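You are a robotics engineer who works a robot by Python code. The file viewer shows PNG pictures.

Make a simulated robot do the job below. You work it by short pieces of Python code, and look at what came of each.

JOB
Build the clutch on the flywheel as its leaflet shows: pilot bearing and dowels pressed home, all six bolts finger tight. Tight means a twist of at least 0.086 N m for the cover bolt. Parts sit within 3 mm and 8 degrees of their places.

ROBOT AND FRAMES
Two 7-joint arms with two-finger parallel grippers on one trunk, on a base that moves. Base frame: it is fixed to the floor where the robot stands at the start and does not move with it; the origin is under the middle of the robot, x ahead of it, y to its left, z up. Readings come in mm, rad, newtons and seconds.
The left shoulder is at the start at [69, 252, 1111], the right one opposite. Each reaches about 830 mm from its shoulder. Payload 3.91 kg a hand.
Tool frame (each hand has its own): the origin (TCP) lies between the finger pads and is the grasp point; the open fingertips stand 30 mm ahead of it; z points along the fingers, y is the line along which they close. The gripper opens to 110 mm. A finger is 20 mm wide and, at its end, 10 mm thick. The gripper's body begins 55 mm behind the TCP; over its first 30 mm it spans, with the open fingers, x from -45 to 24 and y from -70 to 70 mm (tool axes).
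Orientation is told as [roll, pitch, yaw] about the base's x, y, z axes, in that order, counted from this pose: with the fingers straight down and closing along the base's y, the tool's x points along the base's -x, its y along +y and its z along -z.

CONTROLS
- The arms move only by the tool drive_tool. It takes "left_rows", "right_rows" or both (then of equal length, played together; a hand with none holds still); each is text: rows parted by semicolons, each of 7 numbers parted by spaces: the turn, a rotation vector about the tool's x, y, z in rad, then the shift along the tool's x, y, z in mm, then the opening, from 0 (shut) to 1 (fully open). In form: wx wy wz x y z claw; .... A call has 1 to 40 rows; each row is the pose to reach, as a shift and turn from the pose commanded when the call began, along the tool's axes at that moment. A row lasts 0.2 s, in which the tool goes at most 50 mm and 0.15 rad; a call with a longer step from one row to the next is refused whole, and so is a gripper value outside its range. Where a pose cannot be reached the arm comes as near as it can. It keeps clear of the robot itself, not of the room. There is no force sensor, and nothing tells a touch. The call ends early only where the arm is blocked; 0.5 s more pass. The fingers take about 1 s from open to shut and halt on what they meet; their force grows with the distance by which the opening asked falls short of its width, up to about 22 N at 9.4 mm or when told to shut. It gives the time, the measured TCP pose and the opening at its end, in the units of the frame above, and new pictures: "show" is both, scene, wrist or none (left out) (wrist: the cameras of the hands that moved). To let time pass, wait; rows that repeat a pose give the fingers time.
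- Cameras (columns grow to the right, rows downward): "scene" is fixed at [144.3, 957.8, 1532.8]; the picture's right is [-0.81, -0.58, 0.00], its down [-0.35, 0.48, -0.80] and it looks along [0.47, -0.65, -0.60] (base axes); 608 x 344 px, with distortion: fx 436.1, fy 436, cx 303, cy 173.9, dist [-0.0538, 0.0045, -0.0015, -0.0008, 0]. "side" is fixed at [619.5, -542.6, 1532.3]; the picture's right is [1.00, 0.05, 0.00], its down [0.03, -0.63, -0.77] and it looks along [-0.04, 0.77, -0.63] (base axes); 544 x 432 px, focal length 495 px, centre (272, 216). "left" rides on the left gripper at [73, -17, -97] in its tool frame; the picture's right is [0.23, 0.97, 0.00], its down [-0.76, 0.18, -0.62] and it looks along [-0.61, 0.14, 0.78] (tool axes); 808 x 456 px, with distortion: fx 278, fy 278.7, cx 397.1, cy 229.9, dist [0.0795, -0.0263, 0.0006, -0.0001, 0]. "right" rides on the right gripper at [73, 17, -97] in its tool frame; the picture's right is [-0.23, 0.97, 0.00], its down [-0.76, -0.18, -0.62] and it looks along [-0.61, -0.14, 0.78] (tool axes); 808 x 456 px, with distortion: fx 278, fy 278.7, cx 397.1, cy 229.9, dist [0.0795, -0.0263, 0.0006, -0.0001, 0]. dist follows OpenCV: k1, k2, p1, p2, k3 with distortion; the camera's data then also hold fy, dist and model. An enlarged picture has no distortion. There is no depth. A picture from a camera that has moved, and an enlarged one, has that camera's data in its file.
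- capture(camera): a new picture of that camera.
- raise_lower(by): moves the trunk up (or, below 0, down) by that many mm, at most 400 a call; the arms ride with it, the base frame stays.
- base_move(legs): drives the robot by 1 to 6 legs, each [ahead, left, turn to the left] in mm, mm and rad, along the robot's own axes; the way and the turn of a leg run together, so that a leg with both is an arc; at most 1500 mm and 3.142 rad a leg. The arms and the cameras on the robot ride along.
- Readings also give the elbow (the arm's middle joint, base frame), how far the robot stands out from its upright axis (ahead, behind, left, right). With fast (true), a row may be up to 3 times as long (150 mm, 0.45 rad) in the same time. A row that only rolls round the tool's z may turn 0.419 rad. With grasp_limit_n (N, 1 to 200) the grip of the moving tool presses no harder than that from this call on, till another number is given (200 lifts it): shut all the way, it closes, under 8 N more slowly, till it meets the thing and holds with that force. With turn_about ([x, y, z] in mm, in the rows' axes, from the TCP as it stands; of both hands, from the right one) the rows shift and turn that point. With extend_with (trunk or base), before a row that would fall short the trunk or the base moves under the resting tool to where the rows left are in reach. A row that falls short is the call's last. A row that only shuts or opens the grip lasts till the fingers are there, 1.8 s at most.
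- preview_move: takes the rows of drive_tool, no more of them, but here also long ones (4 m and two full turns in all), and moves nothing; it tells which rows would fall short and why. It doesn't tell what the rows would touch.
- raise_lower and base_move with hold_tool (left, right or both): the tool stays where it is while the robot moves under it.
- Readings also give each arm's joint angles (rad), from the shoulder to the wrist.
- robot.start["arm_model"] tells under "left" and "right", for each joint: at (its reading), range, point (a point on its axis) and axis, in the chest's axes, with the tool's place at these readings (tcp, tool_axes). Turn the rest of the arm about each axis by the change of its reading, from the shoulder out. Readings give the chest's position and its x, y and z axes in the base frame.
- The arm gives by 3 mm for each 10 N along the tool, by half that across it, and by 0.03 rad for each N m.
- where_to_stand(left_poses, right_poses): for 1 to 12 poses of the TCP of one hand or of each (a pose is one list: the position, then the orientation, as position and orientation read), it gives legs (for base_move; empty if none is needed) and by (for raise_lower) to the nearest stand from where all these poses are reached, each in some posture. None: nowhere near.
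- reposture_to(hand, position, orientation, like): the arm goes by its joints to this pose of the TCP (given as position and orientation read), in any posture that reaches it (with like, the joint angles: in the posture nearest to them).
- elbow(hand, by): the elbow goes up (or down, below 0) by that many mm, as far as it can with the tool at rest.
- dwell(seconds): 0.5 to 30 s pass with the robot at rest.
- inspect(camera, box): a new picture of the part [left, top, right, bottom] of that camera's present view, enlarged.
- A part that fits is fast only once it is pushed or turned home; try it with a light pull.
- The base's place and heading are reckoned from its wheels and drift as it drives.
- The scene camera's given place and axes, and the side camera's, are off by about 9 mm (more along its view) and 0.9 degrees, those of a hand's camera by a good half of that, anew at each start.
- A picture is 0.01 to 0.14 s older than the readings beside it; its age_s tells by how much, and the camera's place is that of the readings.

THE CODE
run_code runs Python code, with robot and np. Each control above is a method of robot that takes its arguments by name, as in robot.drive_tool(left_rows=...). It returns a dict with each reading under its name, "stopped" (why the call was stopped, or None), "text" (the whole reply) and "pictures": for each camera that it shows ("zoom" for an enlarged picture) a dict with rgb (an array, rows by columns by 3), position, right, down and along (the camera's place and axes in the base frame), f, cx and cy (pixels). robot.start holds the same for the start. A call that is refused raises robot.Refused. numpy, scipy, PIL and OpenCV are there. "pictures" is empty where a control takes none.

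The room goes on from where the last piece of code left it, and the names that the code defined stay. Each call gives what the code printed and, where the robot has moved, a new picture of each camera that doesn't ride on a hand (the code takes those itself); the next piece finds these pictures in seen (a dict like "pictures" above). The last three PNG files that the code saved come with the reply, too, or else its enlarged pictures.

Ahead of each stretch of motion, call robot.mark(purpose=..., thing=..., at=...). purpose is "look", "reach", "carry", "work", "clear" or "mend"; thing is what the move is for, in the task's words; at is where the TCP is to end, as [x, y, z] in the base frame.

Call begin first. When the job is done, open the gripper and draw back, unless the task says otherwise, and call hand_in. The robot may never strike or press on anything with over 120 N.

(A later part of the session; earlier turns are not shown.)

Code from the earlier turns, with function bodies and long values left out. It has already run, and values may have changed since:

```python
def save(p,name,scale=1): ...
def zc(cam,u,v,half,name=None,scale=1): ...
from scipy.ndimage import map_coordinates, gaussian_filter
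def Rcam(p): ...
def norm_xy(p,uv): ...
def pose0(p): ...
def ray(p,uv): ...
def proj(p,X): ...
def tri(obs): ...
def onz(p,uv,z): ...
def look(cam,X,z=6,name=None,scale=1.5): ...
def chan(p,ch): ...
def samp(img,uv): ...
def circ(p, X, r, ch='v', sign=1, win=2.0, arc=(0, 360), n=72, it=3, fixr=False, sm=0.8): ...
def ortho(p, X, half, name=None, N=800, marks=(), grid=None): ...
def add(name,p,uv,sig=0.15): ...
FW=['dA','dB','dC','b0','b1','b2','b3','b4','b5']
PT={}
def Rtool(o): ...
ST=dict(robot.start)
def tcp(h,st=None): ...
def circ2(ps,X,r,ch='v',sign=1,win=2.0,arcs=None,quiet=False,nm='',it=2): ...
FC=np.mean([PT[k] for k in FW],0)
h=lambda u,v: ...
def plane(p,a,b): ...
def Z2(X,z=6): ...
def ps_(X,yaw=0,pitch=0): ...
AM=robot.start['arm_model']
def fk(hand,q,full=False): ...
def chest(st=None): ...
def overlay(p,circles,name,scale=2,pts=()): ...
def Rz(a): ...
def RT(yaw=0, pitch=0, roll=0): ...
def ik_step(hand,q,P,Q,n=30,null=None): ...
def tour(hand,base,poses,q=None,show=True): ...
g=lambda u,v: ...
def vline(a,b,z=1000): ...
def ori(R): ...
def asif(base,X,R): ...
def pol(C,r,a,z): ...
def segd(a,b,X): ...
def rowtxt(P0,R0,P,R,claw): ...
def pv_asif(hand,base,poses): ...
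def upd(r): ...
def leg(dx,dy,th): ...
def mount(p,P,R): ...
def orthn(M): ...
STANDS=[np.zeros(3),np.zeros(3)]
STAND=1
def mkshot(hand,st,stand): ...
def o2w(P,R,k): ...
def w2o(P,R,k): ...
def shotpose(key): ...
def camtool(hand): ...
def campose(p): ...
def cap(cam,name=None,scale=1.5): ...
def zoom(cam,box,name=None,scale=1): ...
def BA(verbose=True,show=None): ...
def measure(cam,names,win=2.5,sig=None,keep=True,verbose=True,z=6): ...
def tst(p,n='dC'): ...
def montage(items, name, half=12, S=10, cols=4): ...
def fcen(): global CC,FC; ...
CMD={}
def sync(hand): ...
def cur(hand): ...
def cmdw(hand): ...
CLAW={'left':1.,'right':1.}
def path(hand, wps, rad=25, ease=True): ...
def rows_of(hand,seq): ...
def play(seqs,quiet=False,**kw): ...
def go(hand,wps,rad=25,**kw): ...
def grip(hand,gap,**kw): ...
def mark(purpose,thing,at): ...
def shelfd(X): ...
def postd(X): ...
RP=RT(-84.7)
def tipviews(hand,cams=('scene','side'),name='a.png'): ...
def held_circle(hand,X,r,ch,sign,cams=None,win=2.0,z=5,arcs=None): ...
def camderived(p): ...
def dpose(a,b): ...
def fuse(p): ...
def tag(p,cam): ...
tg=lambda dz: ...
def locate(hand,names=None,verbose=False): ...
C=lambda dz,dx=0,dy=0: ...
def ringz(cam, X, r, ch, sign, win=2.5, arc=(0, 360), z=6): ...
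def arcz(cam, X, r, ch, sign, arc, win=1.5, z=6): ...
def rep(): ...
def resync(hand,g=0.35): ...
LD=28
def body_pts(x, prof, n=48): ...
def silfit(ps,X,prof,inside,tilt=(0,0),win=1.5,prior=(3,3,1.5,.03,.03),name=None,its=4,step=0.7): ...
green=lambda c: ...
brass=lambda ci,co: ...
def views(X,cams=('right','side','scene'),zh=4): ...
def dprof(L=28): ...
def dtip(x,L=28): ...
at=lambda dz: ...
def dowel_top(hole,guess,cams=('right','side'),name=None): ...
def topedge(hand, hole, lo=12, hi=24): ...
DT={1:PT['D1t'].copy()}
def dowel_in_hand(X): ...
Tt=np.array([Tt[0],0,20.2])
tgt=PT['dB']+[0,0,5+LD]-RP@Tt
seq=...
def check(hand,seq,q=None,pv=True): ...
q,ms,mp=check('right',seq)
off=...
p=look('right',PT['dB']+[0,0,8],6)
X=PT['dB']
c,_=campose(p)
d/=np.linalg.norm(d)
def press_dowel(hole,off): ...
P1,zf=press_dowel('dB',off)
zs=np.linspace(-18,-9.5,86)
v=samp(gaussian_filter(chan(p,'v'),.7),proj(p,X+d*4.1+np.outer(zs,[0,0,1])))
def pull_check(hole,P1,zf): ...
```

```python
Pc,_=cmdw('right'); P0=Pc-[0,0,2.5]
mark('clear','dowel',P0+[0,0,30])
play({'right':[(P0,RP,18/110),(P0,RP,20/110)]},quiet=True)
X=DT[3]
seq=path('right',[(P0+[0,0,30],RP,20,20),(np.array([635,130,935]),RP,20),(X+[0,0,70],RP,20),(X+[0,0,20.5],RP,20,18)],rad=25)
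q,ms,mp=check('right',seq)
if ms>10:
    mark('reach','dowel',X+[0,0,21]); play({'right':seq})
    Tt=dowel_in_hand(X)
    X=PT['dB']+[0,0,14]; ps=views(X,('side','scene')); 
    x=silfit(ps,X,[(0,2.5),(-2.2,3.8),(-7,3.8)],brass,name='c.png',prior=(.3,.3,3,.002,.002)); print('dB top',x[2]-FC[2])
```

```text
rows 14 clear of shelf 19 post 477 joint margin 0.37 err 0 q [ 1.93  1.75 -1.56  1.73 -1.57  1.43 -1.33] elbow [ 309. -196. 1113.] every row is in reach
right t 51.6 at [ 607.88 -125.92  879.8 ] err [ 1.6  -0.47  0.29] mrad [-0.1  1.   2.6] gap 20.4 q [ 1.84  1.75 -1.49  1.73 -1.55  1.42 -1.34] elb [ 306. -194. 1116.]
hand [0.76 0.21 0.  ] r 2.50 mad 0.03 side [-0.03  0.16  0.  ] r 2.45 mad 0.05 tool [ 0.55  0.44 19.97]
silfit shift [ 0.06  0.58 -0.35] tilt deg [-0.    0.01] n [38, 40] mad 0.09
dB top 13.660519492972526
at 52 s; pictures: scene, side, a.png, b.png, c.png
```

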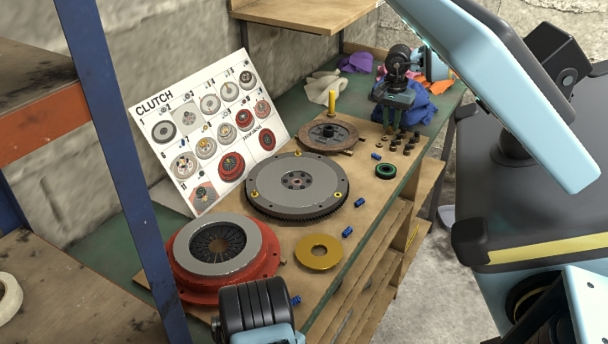

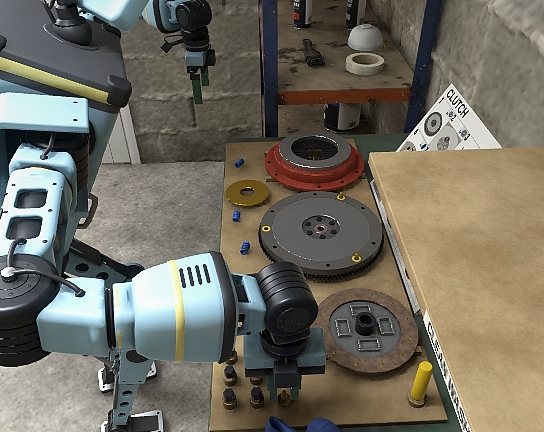

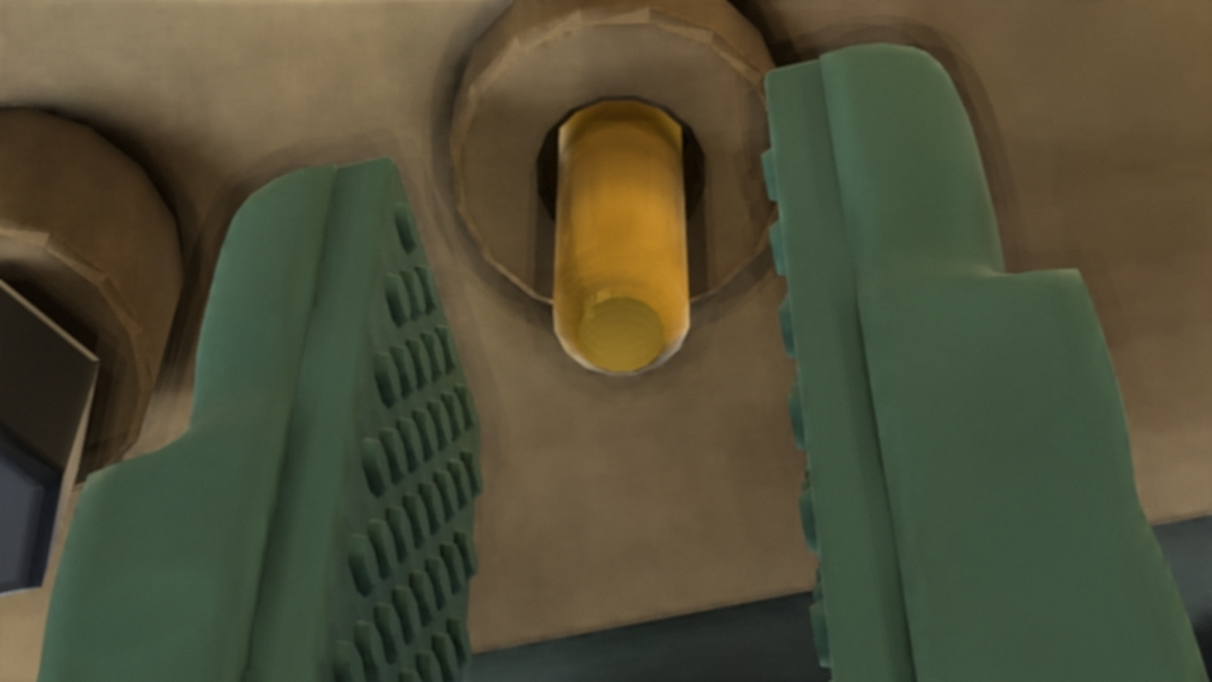

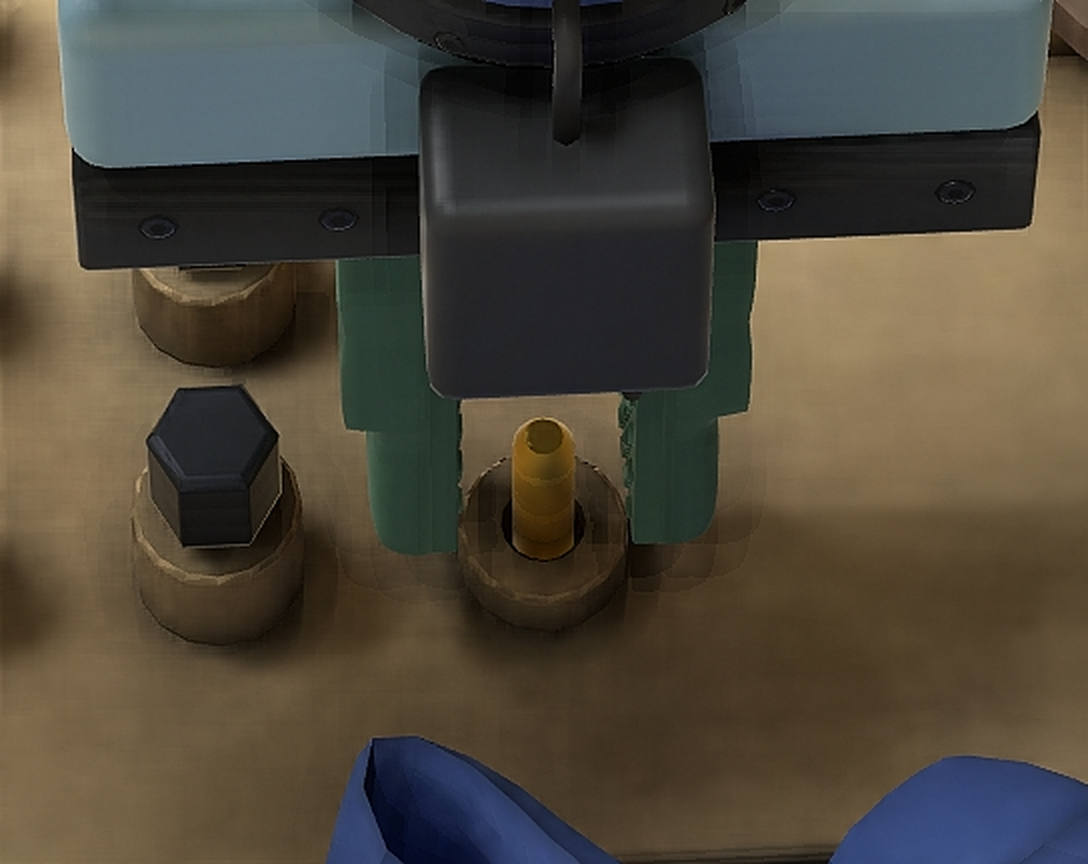

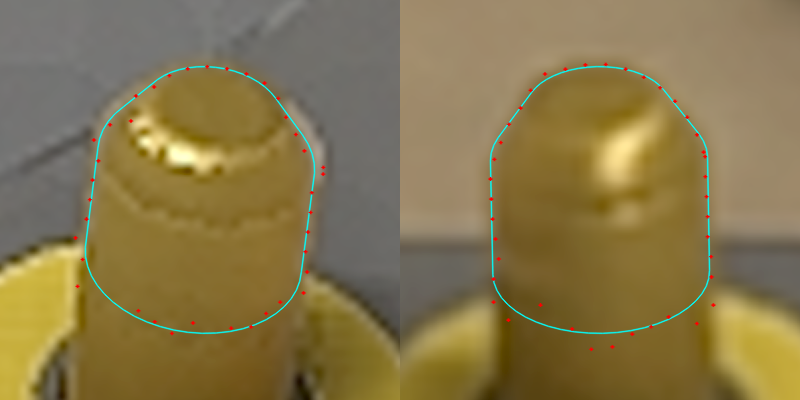

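```python
for c in('side','scene'): cap(c); measure(c,FW[2:],keep=False)
grip('right',0)
Tt=np.array([Tt[0],0,20.0])
tgt=PT['dC']+[0,0,5.5+LD]-RP@Tt
Pc,_=cmdw('right')
seq=path('right',[(Pc+[0,0,22],RP,0,12),(Pc+[0,0,58],RP,0,35),(tgt+[0,0,20],RP,0),(tgt,RP,0,12)],rad=30)
q,ms,mp=check('right',seq)
mark('carry','dowel',tgt-[0,0,19]); play({'right':seq})
locate('right')
P,R=cur('right'); X=P+R@Tt; ps=views(X-[0,0,16])
x=silfit(ps,X,dprof(),brass,name='a.png',prior=(3,3,1.5,.02,.004)); off=dtip(x)-PT['dC']; print('tip-hole',off,'tool',(x[:3]-P)@R)
```

```text
side dC d [0.06 0.11] r 8.76 mad 0.02 good 1.00 
  side b0 d [0.02 0.02] r 4.16 mad 0.03 good 1.00 
  side b1 d [0.   0.05] r 4.16 mad 0.03 good 1.00 
  side b2 d [ 0.07 -0.  ] r 4.16 mad 0.03 good 1.00 
  side b3 d [0.02 0.03] r 4.17 mad 0.03 good 1.00 
  side b4 d [-0.02  0.03] r 4.17 mad 0.03 good 1.00 
  side b5 d [0.   0.16] r 4.17 mad 0.03 good 1.00 
  scene dC d [0.08 0.05] r 8.75 mad 0.02 good 1.00 
  scene b0 d [-0.03 -0.04] r 4.14 mad 0.03 good 1.00 
  scene b1 d [-0.07 -0.11] r 4.13 mad 0.03 good 1.00 
  scene b2 d [-0.05  0.1 ] r 4.14 mad 0.03 good 1.00 
  scene b3 d [-0.18  0.11] r 4.14 mad 0.03 good 1.00 
  scene b4 d [0.15 0.04] r 4.11 mad 0.03 good 1.00 
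  scene b5 d [ 0.05 -0.04] r 4.09 mad 0.03 good 1.00 
right t 52.1 at [ 607.78 -126.13  879.9 ] err [ 1.5  -0.67  0.39] mrad [-0.1  1.   2.6] gap 6.6 q [ 1.84  1.75 -1.49  1.73 -1.55  1.42 -1.34] elb [ 306. -194. 1116.]
rows 14 clear of shelf 77 post 368 joint margin 0.32 err 0 q [ 1.95  1.01 -1.41  2.16 -1.61  1.65 -0.17] elbow [ 503.  -55. 1086.] every row is in reach
right t 55.4 at [557.29 247.71 919.3 ] err [ 0.44 -0.83  0.81] mrad [-0.1  1.   2.6] gap 6.6 q [ 1.98  1.01 -1.47  2.15 -1.6   1.62 -0.18] elb [ 500.  -54. 1096.]
located by ['dB', 'b0', 'b3'] d [-0.77  0.14 -0.28  0.14  0.84 -0.87] rms 0.01 true-cmd [-0.3  -0.99 -0.01 -0.51  3.46  0.87]
silfit shift [-0.26 -0.09 -0.36] tilt deg [ 0.49 -0.88] n [24, 42, 43] mad 0.15
tip-hole [-0.2  -0.86  5.14] tool [ 0.48 -0.26 20.36]
at 55 s; pictures: scene, side, a.png
```

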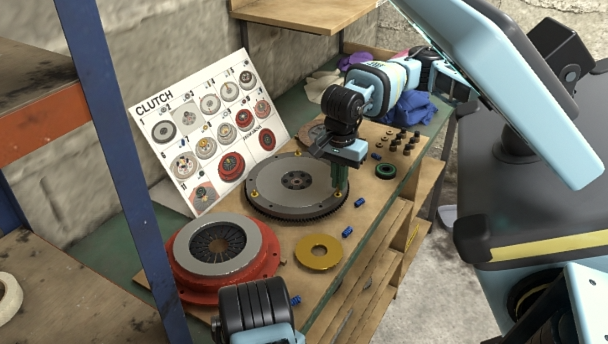

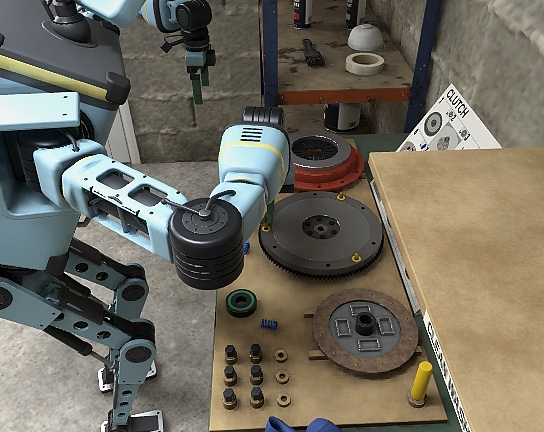

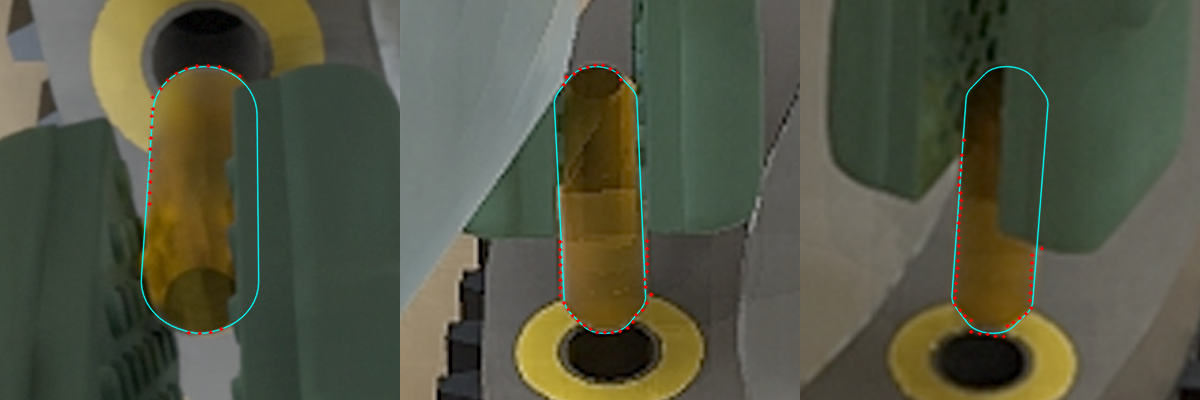

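```python
P1,zf=press_dowel('dC',off)
rise=pull_check('dC',P1,zf)
X=np.array([810.,-113,918]); ps=views(X-[0,0,35],('scene','side'))
yel=lambda ci,co: ci[0]>2.2*ci[2] and ci[0]>ci[1] and not green(co)
f=circ(ps[1],X,8,'v',0,3); 
overlay(ps[0],[(*X,9),(*X[:2],840,9),(*X[:2],840,15)],'a.png');overlay(ps[1],[(*X,9),(*X[:2],840,9),(*X[:2],840,15)],'b.png')
zc('scene',231,83,25,'c.png',2);
```

```text
right t 57.8 at [557.79 247.71 896.6 ] err [ 0.74 -1.69  7.25] mrad [ 2.3 -2.8  1.6] gap 6.8 q [ 1.93  1.01 -1.49  2.15 -1.66  1.58 -0.18] elb [ 498.  -53. 1083.]
located by ['dB', 'b0'] d [-0.65  1.22  1.   -0.47 -1.25 -1.5 ] rms 0.02 true-cmd [-0.32 -0.21  7.24  1.35 -4.17  0.8 ]
fingertips above face 1.6076366293390265 top 12.4
right t 58.6 at [557.99 247.81 896.6 ] err [ 0.94 -1.59 -2.5 ] mrad [0.8 2.1 1.6] gap 6.7 q [ 1.93  1.01 -1.48  2.15 -1.65  1.58 -0.18] elb [ 500.  -52. 1083.]
located by ['dB', 'b0'] d [-0.26  0.76  0.06 -0.01 -0.16 -0.34] rms 0.01 true-cmd [-0.09 -0.02 -3.13  0.25  3.7   1.09]
rose by -0.6170503416346946 top 12.8
at 59 s; pictures: scene, side, a.png, b.png, c.png
```

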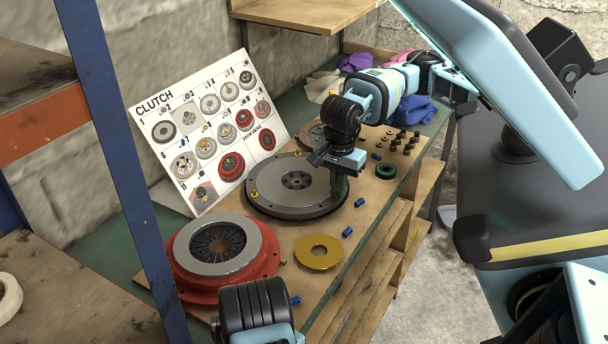

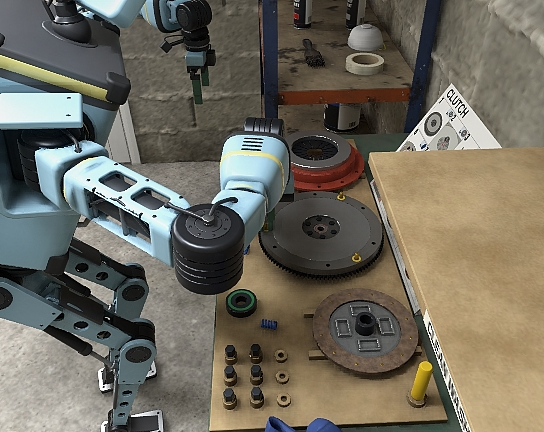

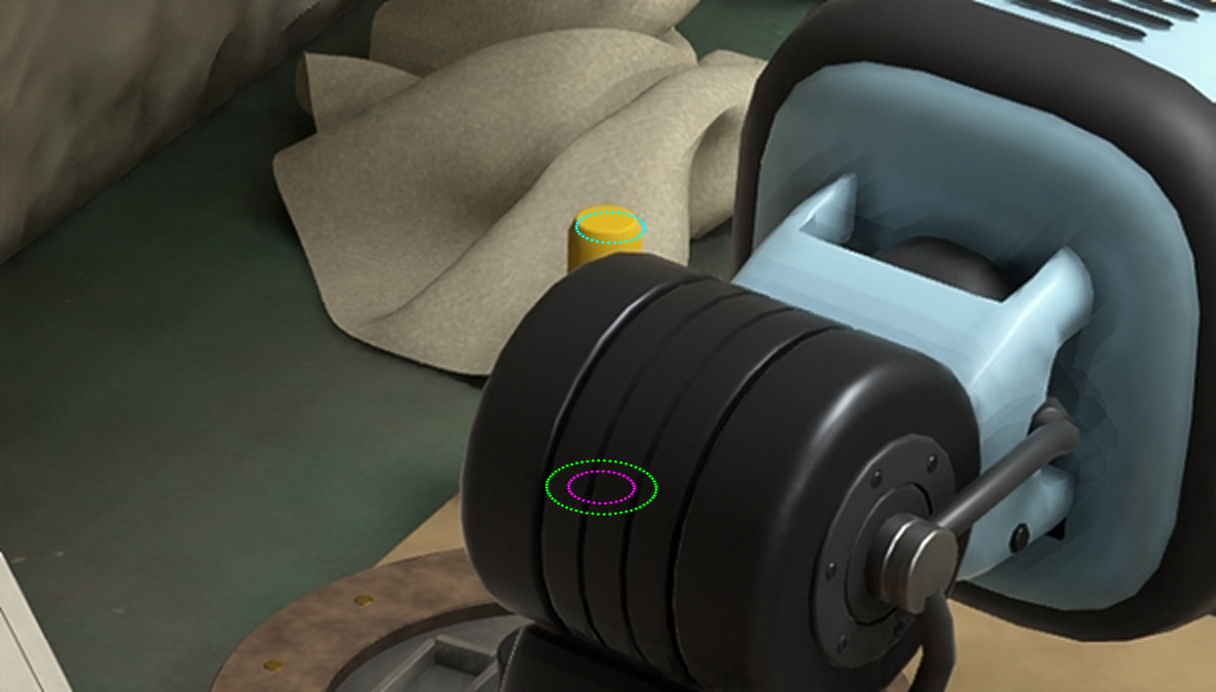

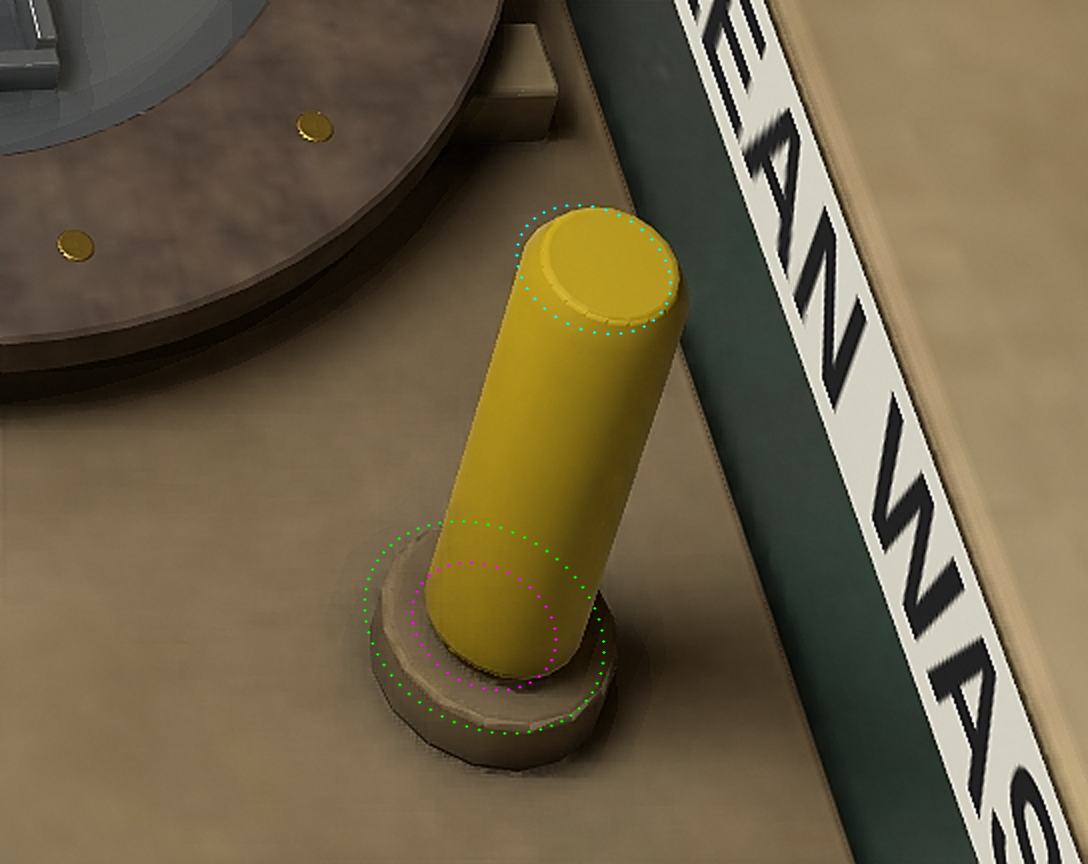

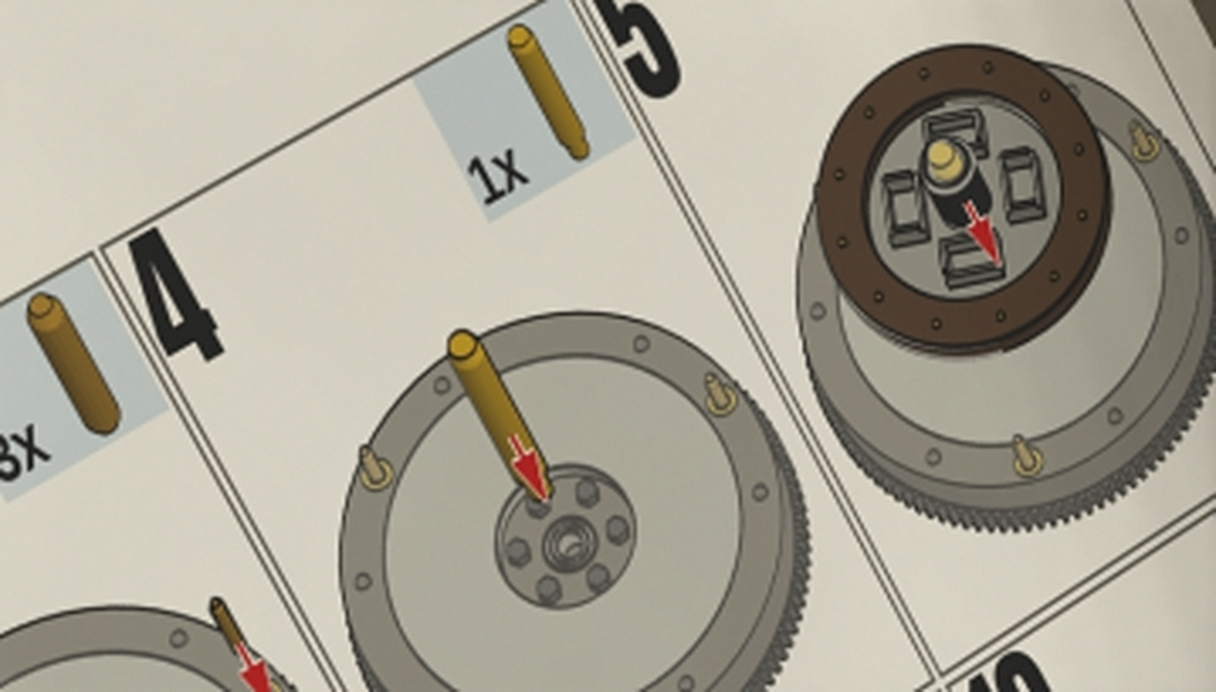

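```python
X=np.array([811.3,-113,920]); tprof=[(0,8),(-2.2,9.9),(-25,9.9)]
x=silfit(ps,X,tprof,yel,name='a.png',prior=(3,3,3,.003,.003),win=2); TOOLTOP=x[:3].copy(); print(TOOLTOP)
RA=RT(-10,40); GP=np.array([0,0,18.])
G=TOOLTOP-[0,0,14]-RA@GP; print(G)
Pc,_=cmdw('right'); P0=Pc-[0,0,2.5]
sv=(CMD['right'],CLAW['right'])
CMD['right']=w2o(P0,RP,STANDS[STAND]);CLAW['right']=20/110
az=RA[:,2]
seq=path('right',[(P0+[0,0,35],RP,20,20),(np.array([640,30,965]),RT(-35,24),30),(G-az*55,RA,40),(G,RA,40,20)],rad=40)
CMD['right'],CLAW['right']=sv
q,ms,mp=check('right',seq)
print(np.array([s[0] for s in seq]))
```

```text
silfit shift [ 0.42 -0.5  -0.58] tilt deg [-0.04  0.27] n [62, 97] mad 0.11
[ 811.72 -113.5   919.42]
[ 800.33 -111.49  919.2 ]
rows 17 clear of shelf 46 post 367 joint margin 0.29 err 0 q [ 2.08  1.5  -1.72  1.5  -2.    0.85 -2.42] elbow [ 384. -165. 1108.] every row is in reach
[[ 557.04  249.4   906.41]
 [ 558.23  246.26  924.48]
 [ 565.36  227.41  934.78]
 [ 576.73  197.33  939.53]
 [ 588.2   166.98  944.15]
 [ 599.68  136.64  948.77]
 [ 611.15  106.29  953.39]
 [ 622.63   75.94  958.01]
 [ 634.89   45.51  962.39]
 [ 655.49   14.17  964.31]
 [ 684.59  -18.09  963.7 ]
 [ 714.6   -50.45  962.82]
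 [ 744.4   -82.45  961.78]
 [ 767.52 -103.    955.36]
 [ 781.7  -108.21  941.75]
 [ 794.12 -110.4   926.72]
 [ 800.33 -111.49  919.2 ]]
at 59 s; pictures: scene, side, a.png
```

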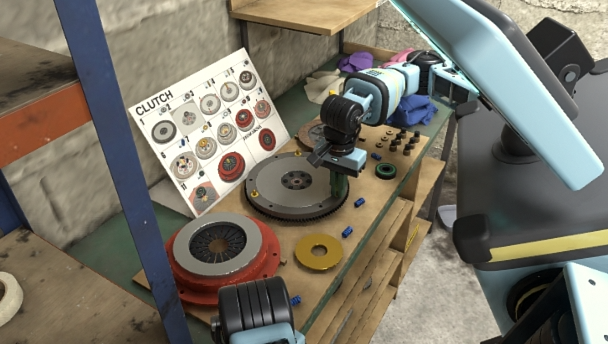

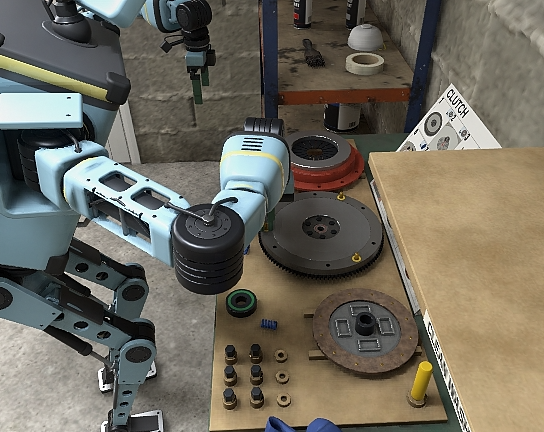

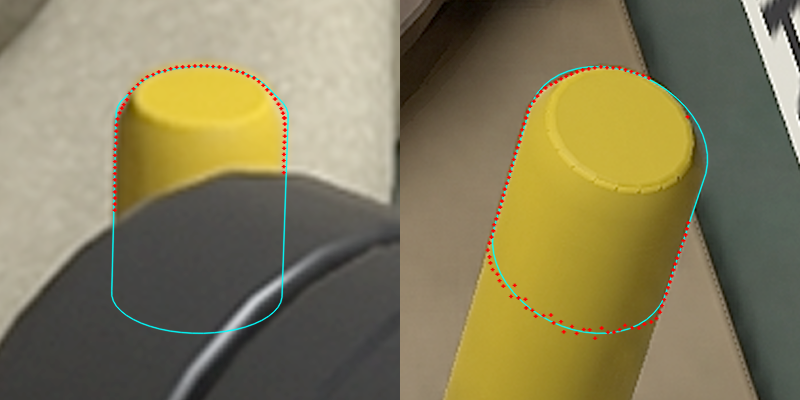

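```python
mark('clear','dowel',P0+[0,0,35])
play({'right':[(P0,RP,18/110),(P0,RP,20/110)]},quiet=True)
mark('reach','alignment tool',G); play({'right':seq})
P,R=cur('right'); ps=views(TOOLTOP-[0,0,25],('right','side'),zh=2.5); P,R=cur('right')
save(ps[0],'b.png',1.5)
x=silfit(ps[:1],TOOLTOP,[(0,8),(-2.2,9.9),(-78,9.9)],yel,name='a.png',prior=(1,3,3,.003,.003),win=2.5); print('tool frame',(x[:3]-[0,0,14]-P)@R)
X=PT['dC']+[0,0,14]; pd=views(X,('side','scene')); 
xx=silfit(pd,X,[(0,2.5),(-2.2,3.8),(-7,3.8)],brass,name='c.png',prior=(.3,.3,3,.002,.002)); print('dC top',xx[2]-FC[2])
```

```text
right t 62.9 at [ 803.41 -111.98  919.8 ] err [ 3.08 -0.51  0.6 ] mrad [3.8 3.5 4.4] gap 40.4 q [ 1.85  1.5  -1.46  1.49 -2.    0.87 -2.45] elb [ 382. -164. 1106.]
silfit shift [ 3.52 -1.07 -0.44] tilt deg [0.04 0.08] n [164] mad 0.09
tool frame [-0.34 -0.64 18.99]
silfit shift [-0.02  0.75 -0.44] tilt deg [-0.  0.] n [40, 40] mad 0.09
dC top 13.55963108364665
at 63 s; pictures: scene, side, b.png, a.png, c.png
```

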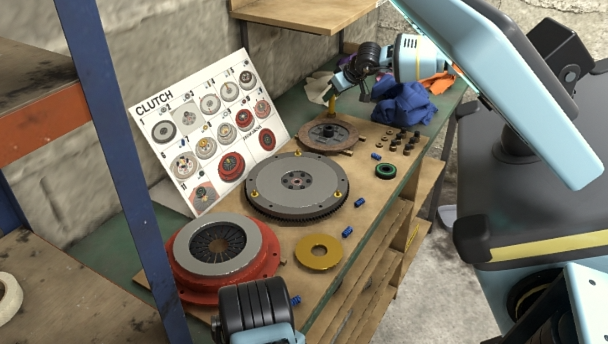

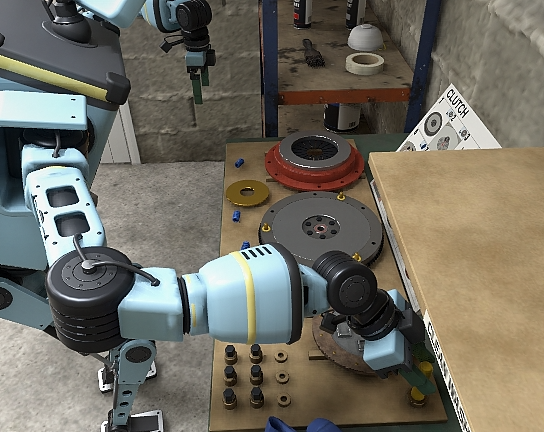

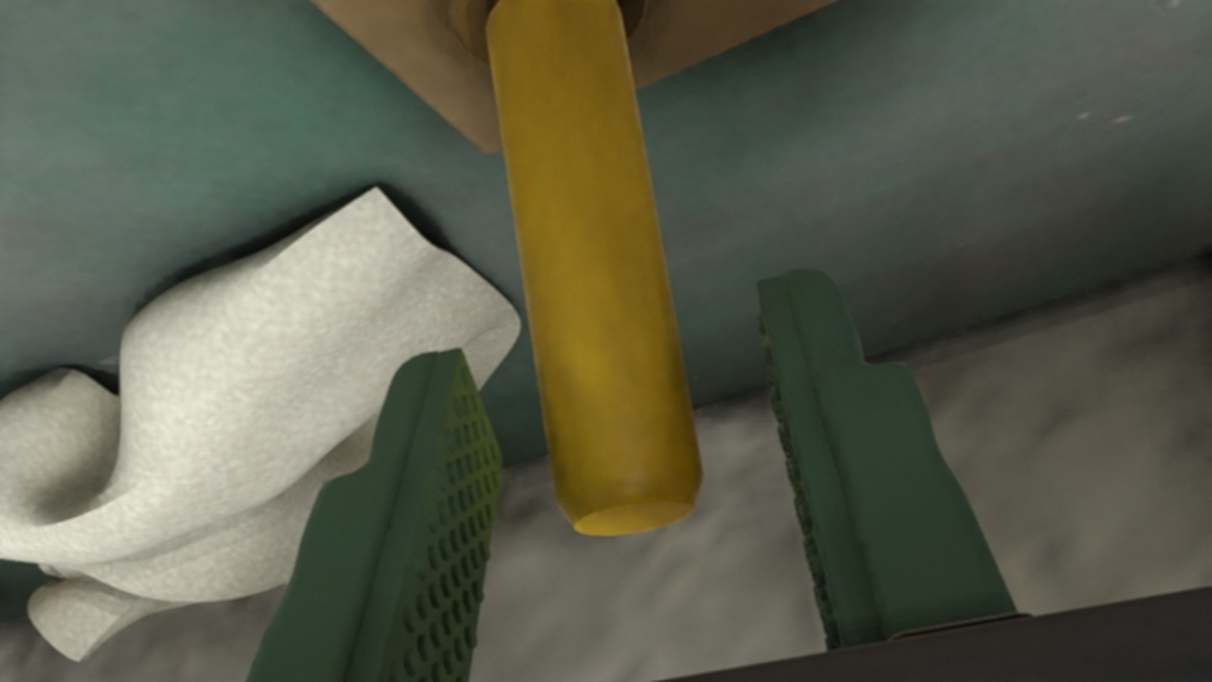

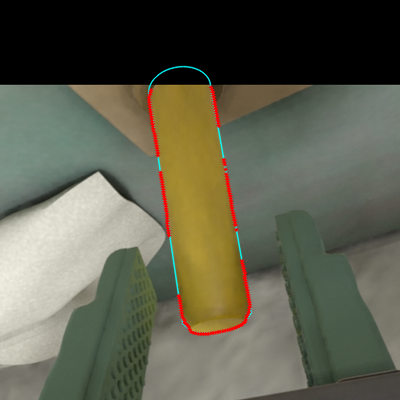

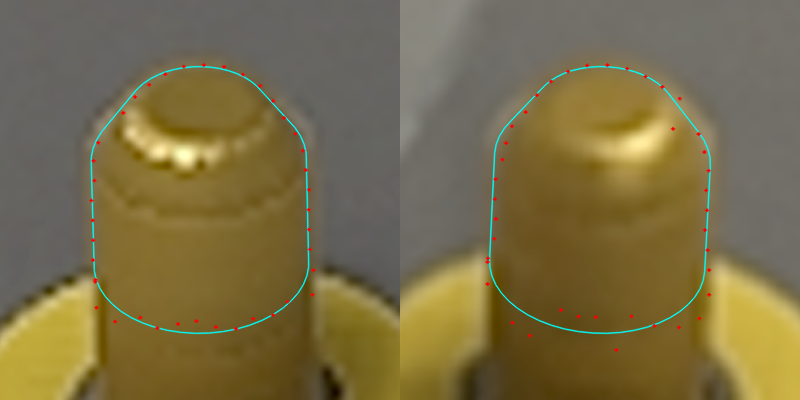

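```python
Ttop=(x[:3]-P)@R; Ttop[1]=0
grip('right',0)
LT=88; tgt=C(-5+9+LT)-RA@Ttop
Pc,_=cmdw('right')
seq=path('right',[(Pc+[0,0,18],RA,0,10),(Pc+[-70,25,58],RA,0,35),(tgt+[0,-60,28],RA,0),(tgt+[0,0,18],RA,0,30),(tgt,RA,0,12)],rad=25)
q,ms,mp=check('right',seq); print(np.array([s[0]+RA@Ttop-[0,0,LT] for s in seq]).round(0).tolist())
if ms>10:
    mark('carry','alignment tool',tgt-[0,0,18]); play({'right':seq})
    locate('right',FW[3:]); P,R=cur('right'); X=P+R@Ttop
    ps=views(X-[0,0,70],zh=2.5)
    for p_,n in zip(ps,'abc'): overlay(p_,[(*X,8),(*X[:2],X[2]-79,9.9),(*X[:2],X[2]-88,5.5)],n+'.png',1.5 if n=='a' else 2)
```

```text
right t 63.6 at [ 803.21 -111.78  919.6 ] err [ 2.88 -0.31  0.4 ] mrad [-4.6 -4.1  4.6] gap 18.8 q [ 1.85  1.5  -1.47  1.5  -2.01  0.86 -2.44] elb [ 382. -164. 1106.]
rows 16 clear of shelf 41 post 377 joint margin 0.27 err 0 q [ 2.05  0.91 -1.57  2.16 -2.28  1.69 -1.41] elbow [ 519.  -25. 1107.] every row is in reach
[[813.0, -114.0, 836.0], [811.0, -113.0, 845.0], [795.0, -107.0, 859.0], [768.0, -98.0, 875.0], [743.0, -81.0, 887.0], [731.0, -43.0, 890.0], [721.0, -1.0, 891.0], [711.0, 41.0, 893.0], [701.0, 82.0, 894.0], [691.0, 124.0, 895.0], [680.0, 166.0, 896.0], [673.0, 204.0, 896.0], [672.0, 233.0, 891.0], [672.0, 255.0, 885.0], [672.0, 260.0, 875.0], [672.0, 260.0, 869.0]]
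right t 67.1 at [661.51 262.67 957.1 ] err [ 1.59  0.8  -0.21] mrad [-3.1 -4.4  3.9] gap 18.8 q [ 1.92  0.9  -1.42  2.17 -2.33  1.76 -1.47] elb [ 517.  -21. 1080.]
located by ['b2', 'b4'] d [-1.19 -1.27  0.67 -0.34  0.07 -1.11] rms 0.01 true-cmd [-0.08 -0.52 -0.34 -3.7  -4.1   1.93]
at 67 s; pictures: scene, side, a.png, b.png, c.png
```

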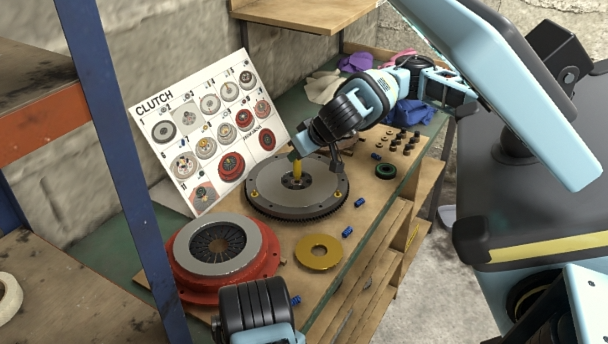

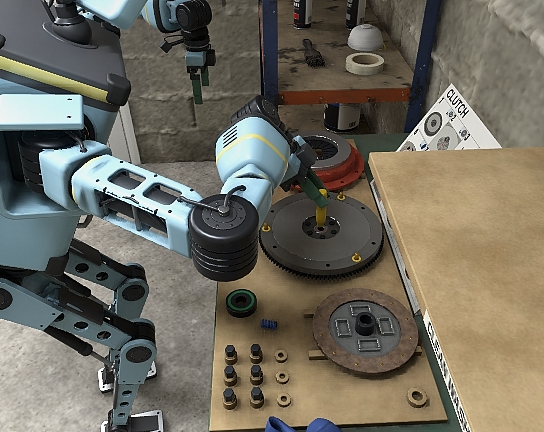

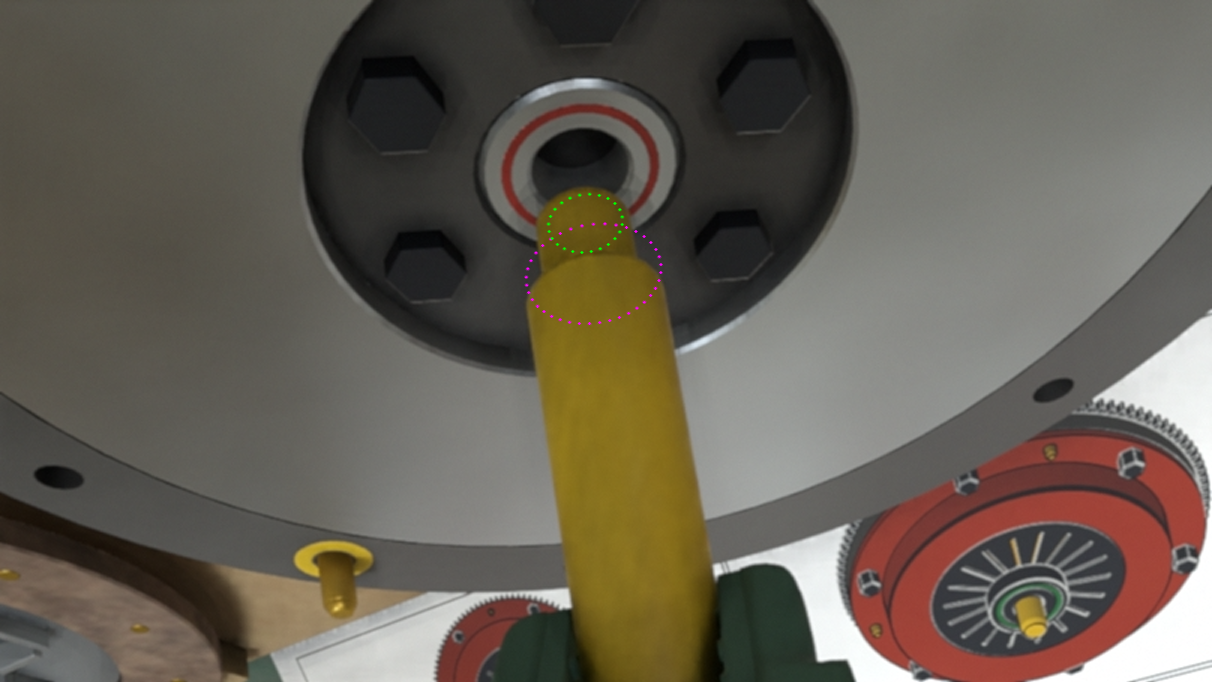

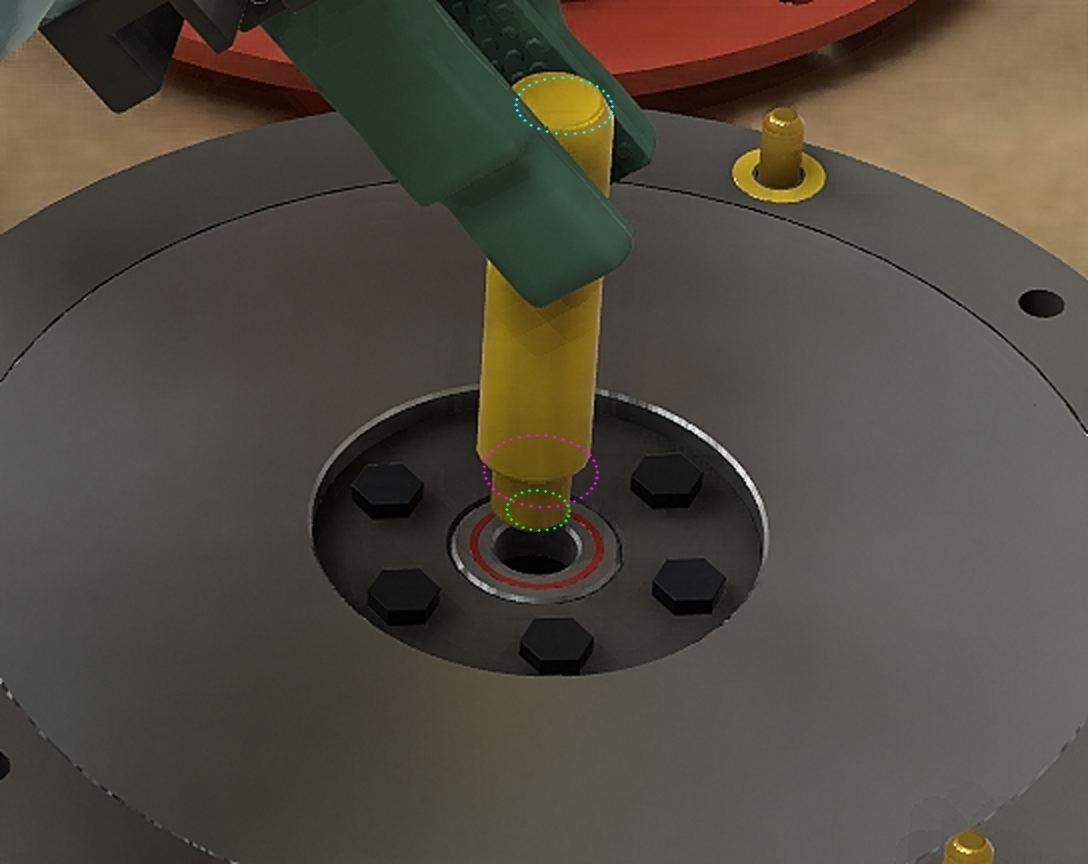

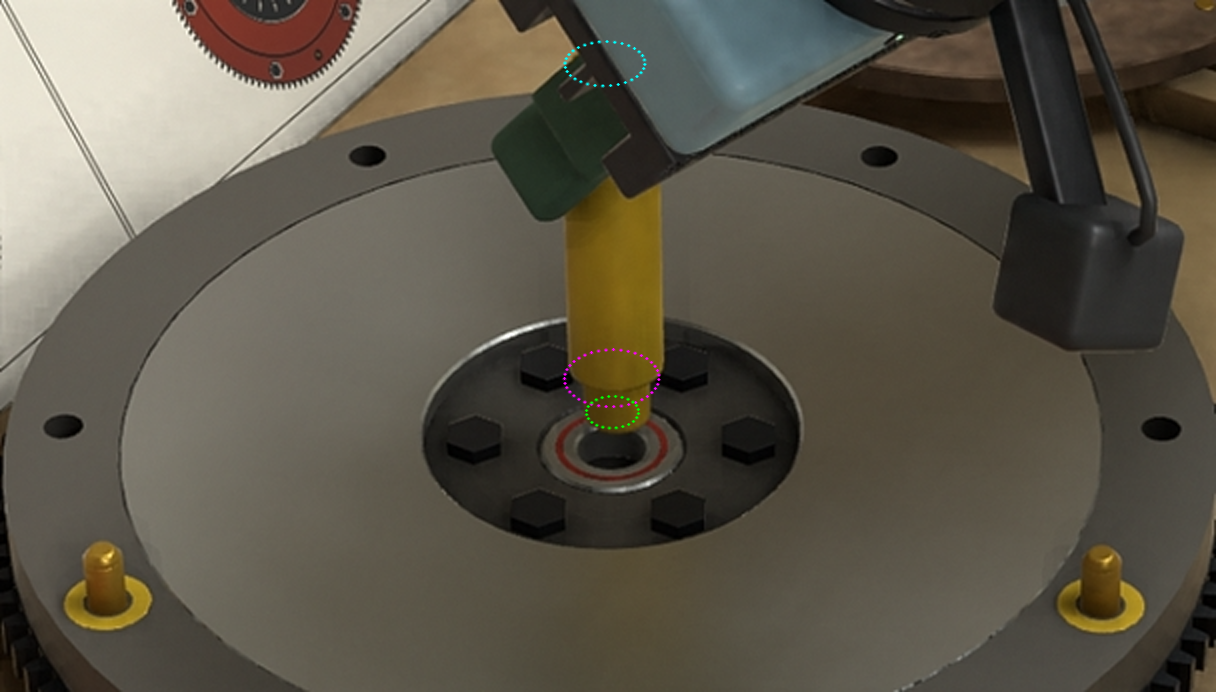

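```python
yel2=lambda ci,co: ci[0]>2.0*ci[2] and ci[0]>ci[1] and not green(co) and not(co[0]>2.0*co[2] and co[0]>co[1])
x=silfit(ps,X,[(0,8),(-3,9.9),(-73.5,9.9)],yel2,name='a.png',prior=(3,3,1.5,.03,.03),win=2)
tip=dtip(x,88); print('tip-FC',tip-FC)
xt=silfit(ps,tip,[(12,6.8),(1.5,6.8),(0,5.5)],yel2,tilt=x[3:],name='b.png',prior=(2,2,2,.002,.002),win=1.5); print('tip-FC',xt[:3]-FC)
o=circ2(ps,C(-5),11.8,'r',-1,1.5,nm='bearing'); print(o[0]-FC)
```

```text
silfit shift [-1.34  0.59 -0.34] tilt deg [-0.42  0.09] n [131, 111, 106] mad 0.14
tip-FC [-1.55 -0.56  3.38]
silfit shift [0.07 0.01 0.05] tilt deg [-0.42  0.1 ] n [47, 42, 39] mad 0.15
tip-FC [-1.48 -0.55  3.43]
bearing [672.14 259.73 860.05] r [11.79 11.9  12.01] e [0.09 0.06 0.12] mad [0.03 0.06 0.1 ]
[-0.03  0.02 -4.93]
at 67 s; pictures: a.png, b.png
```

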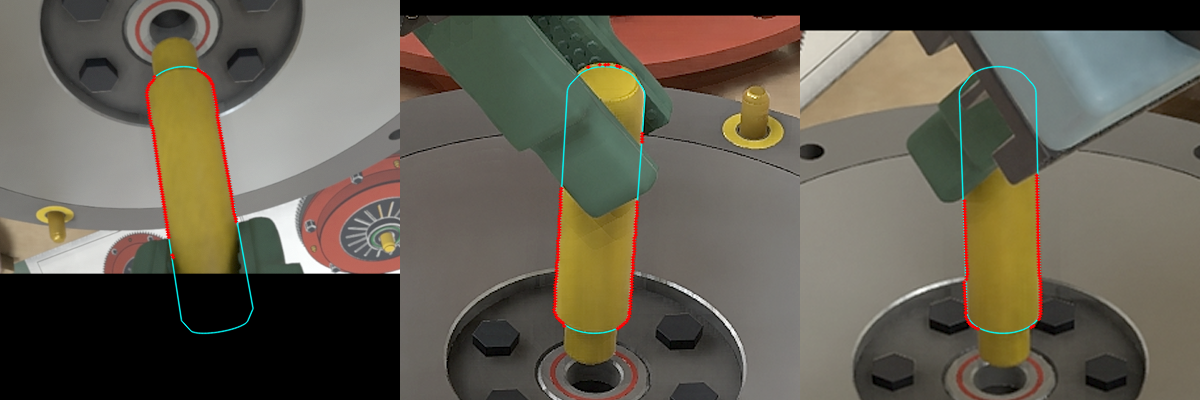

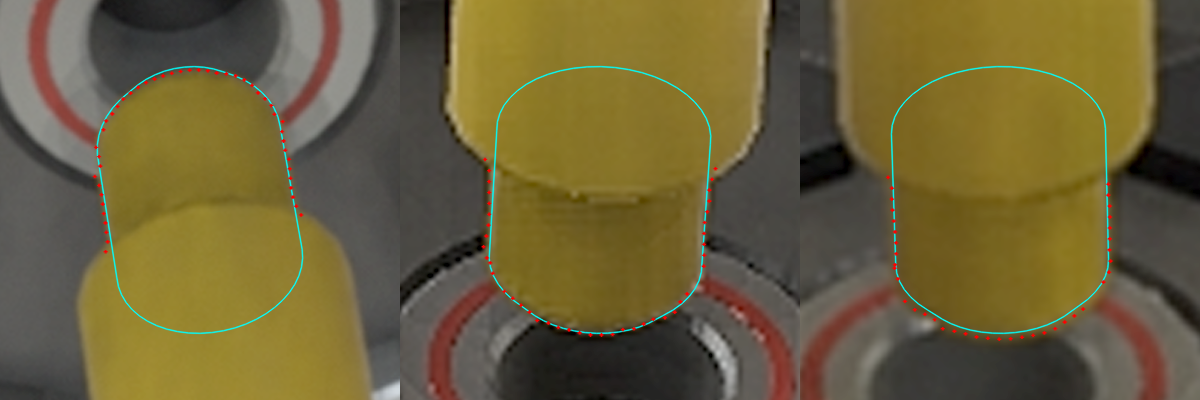

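```python
off=xt[:3]-C(-5); Pc,_=cmdw('right'); P1=Pc-[off[0],off[1],0]; z0=Pc[2]-off[2]
at=lambda dz: np.array([P1[0],P1[1],z0+dz])
go('right',[(at(2),RA,0,3.5),(at(-11.5),RA,0,3)])
locate('right',FW[3:]); P,R=cur('right'); X=P+R@Ttop; ps=views(X-[0,0,60],zh=2.5)
x=silfit(ps,X+[-1.2,.5,0],[(0,8),(-3,9.9),(-73.5,9.9)],yel2,name='a.png',prior=(3,3,1.5,.03,.03),win=2); print('tip-FC',dtip(x,88)-FC,'top',x[:3]-FC)
save(ps[2],'b.png',2)
```

```text
right t 68.9 at [660.21 262.76 940.1 ] err [-1.2   0.36  2.71] mrad [-3.2 -0.3  2.3] gap 18.8 q [ 1.89  0.9  -1.44  2.15 -2.37  1.74 -1.46] elb [ 517.  -24. 1071.]
located by ['b2', 'b4'] d [-0.02  0.14 -0.89  0.41  0.26  0.01] rms 0.01 true-cmd [-0.58 -0.21  1.43 -4.11 -1.06  2.5 ]
silfit shift [-0.19 -0.1   0.22] tilt deg [-0.33 -0.07] n [126, 99, 101] mad 0.12
tip-FC [ -0.37   0.27 -14.25] top [-0.48  0.78 73.75]
at 69 s; pictures: scene, side, a.png, b.png
```

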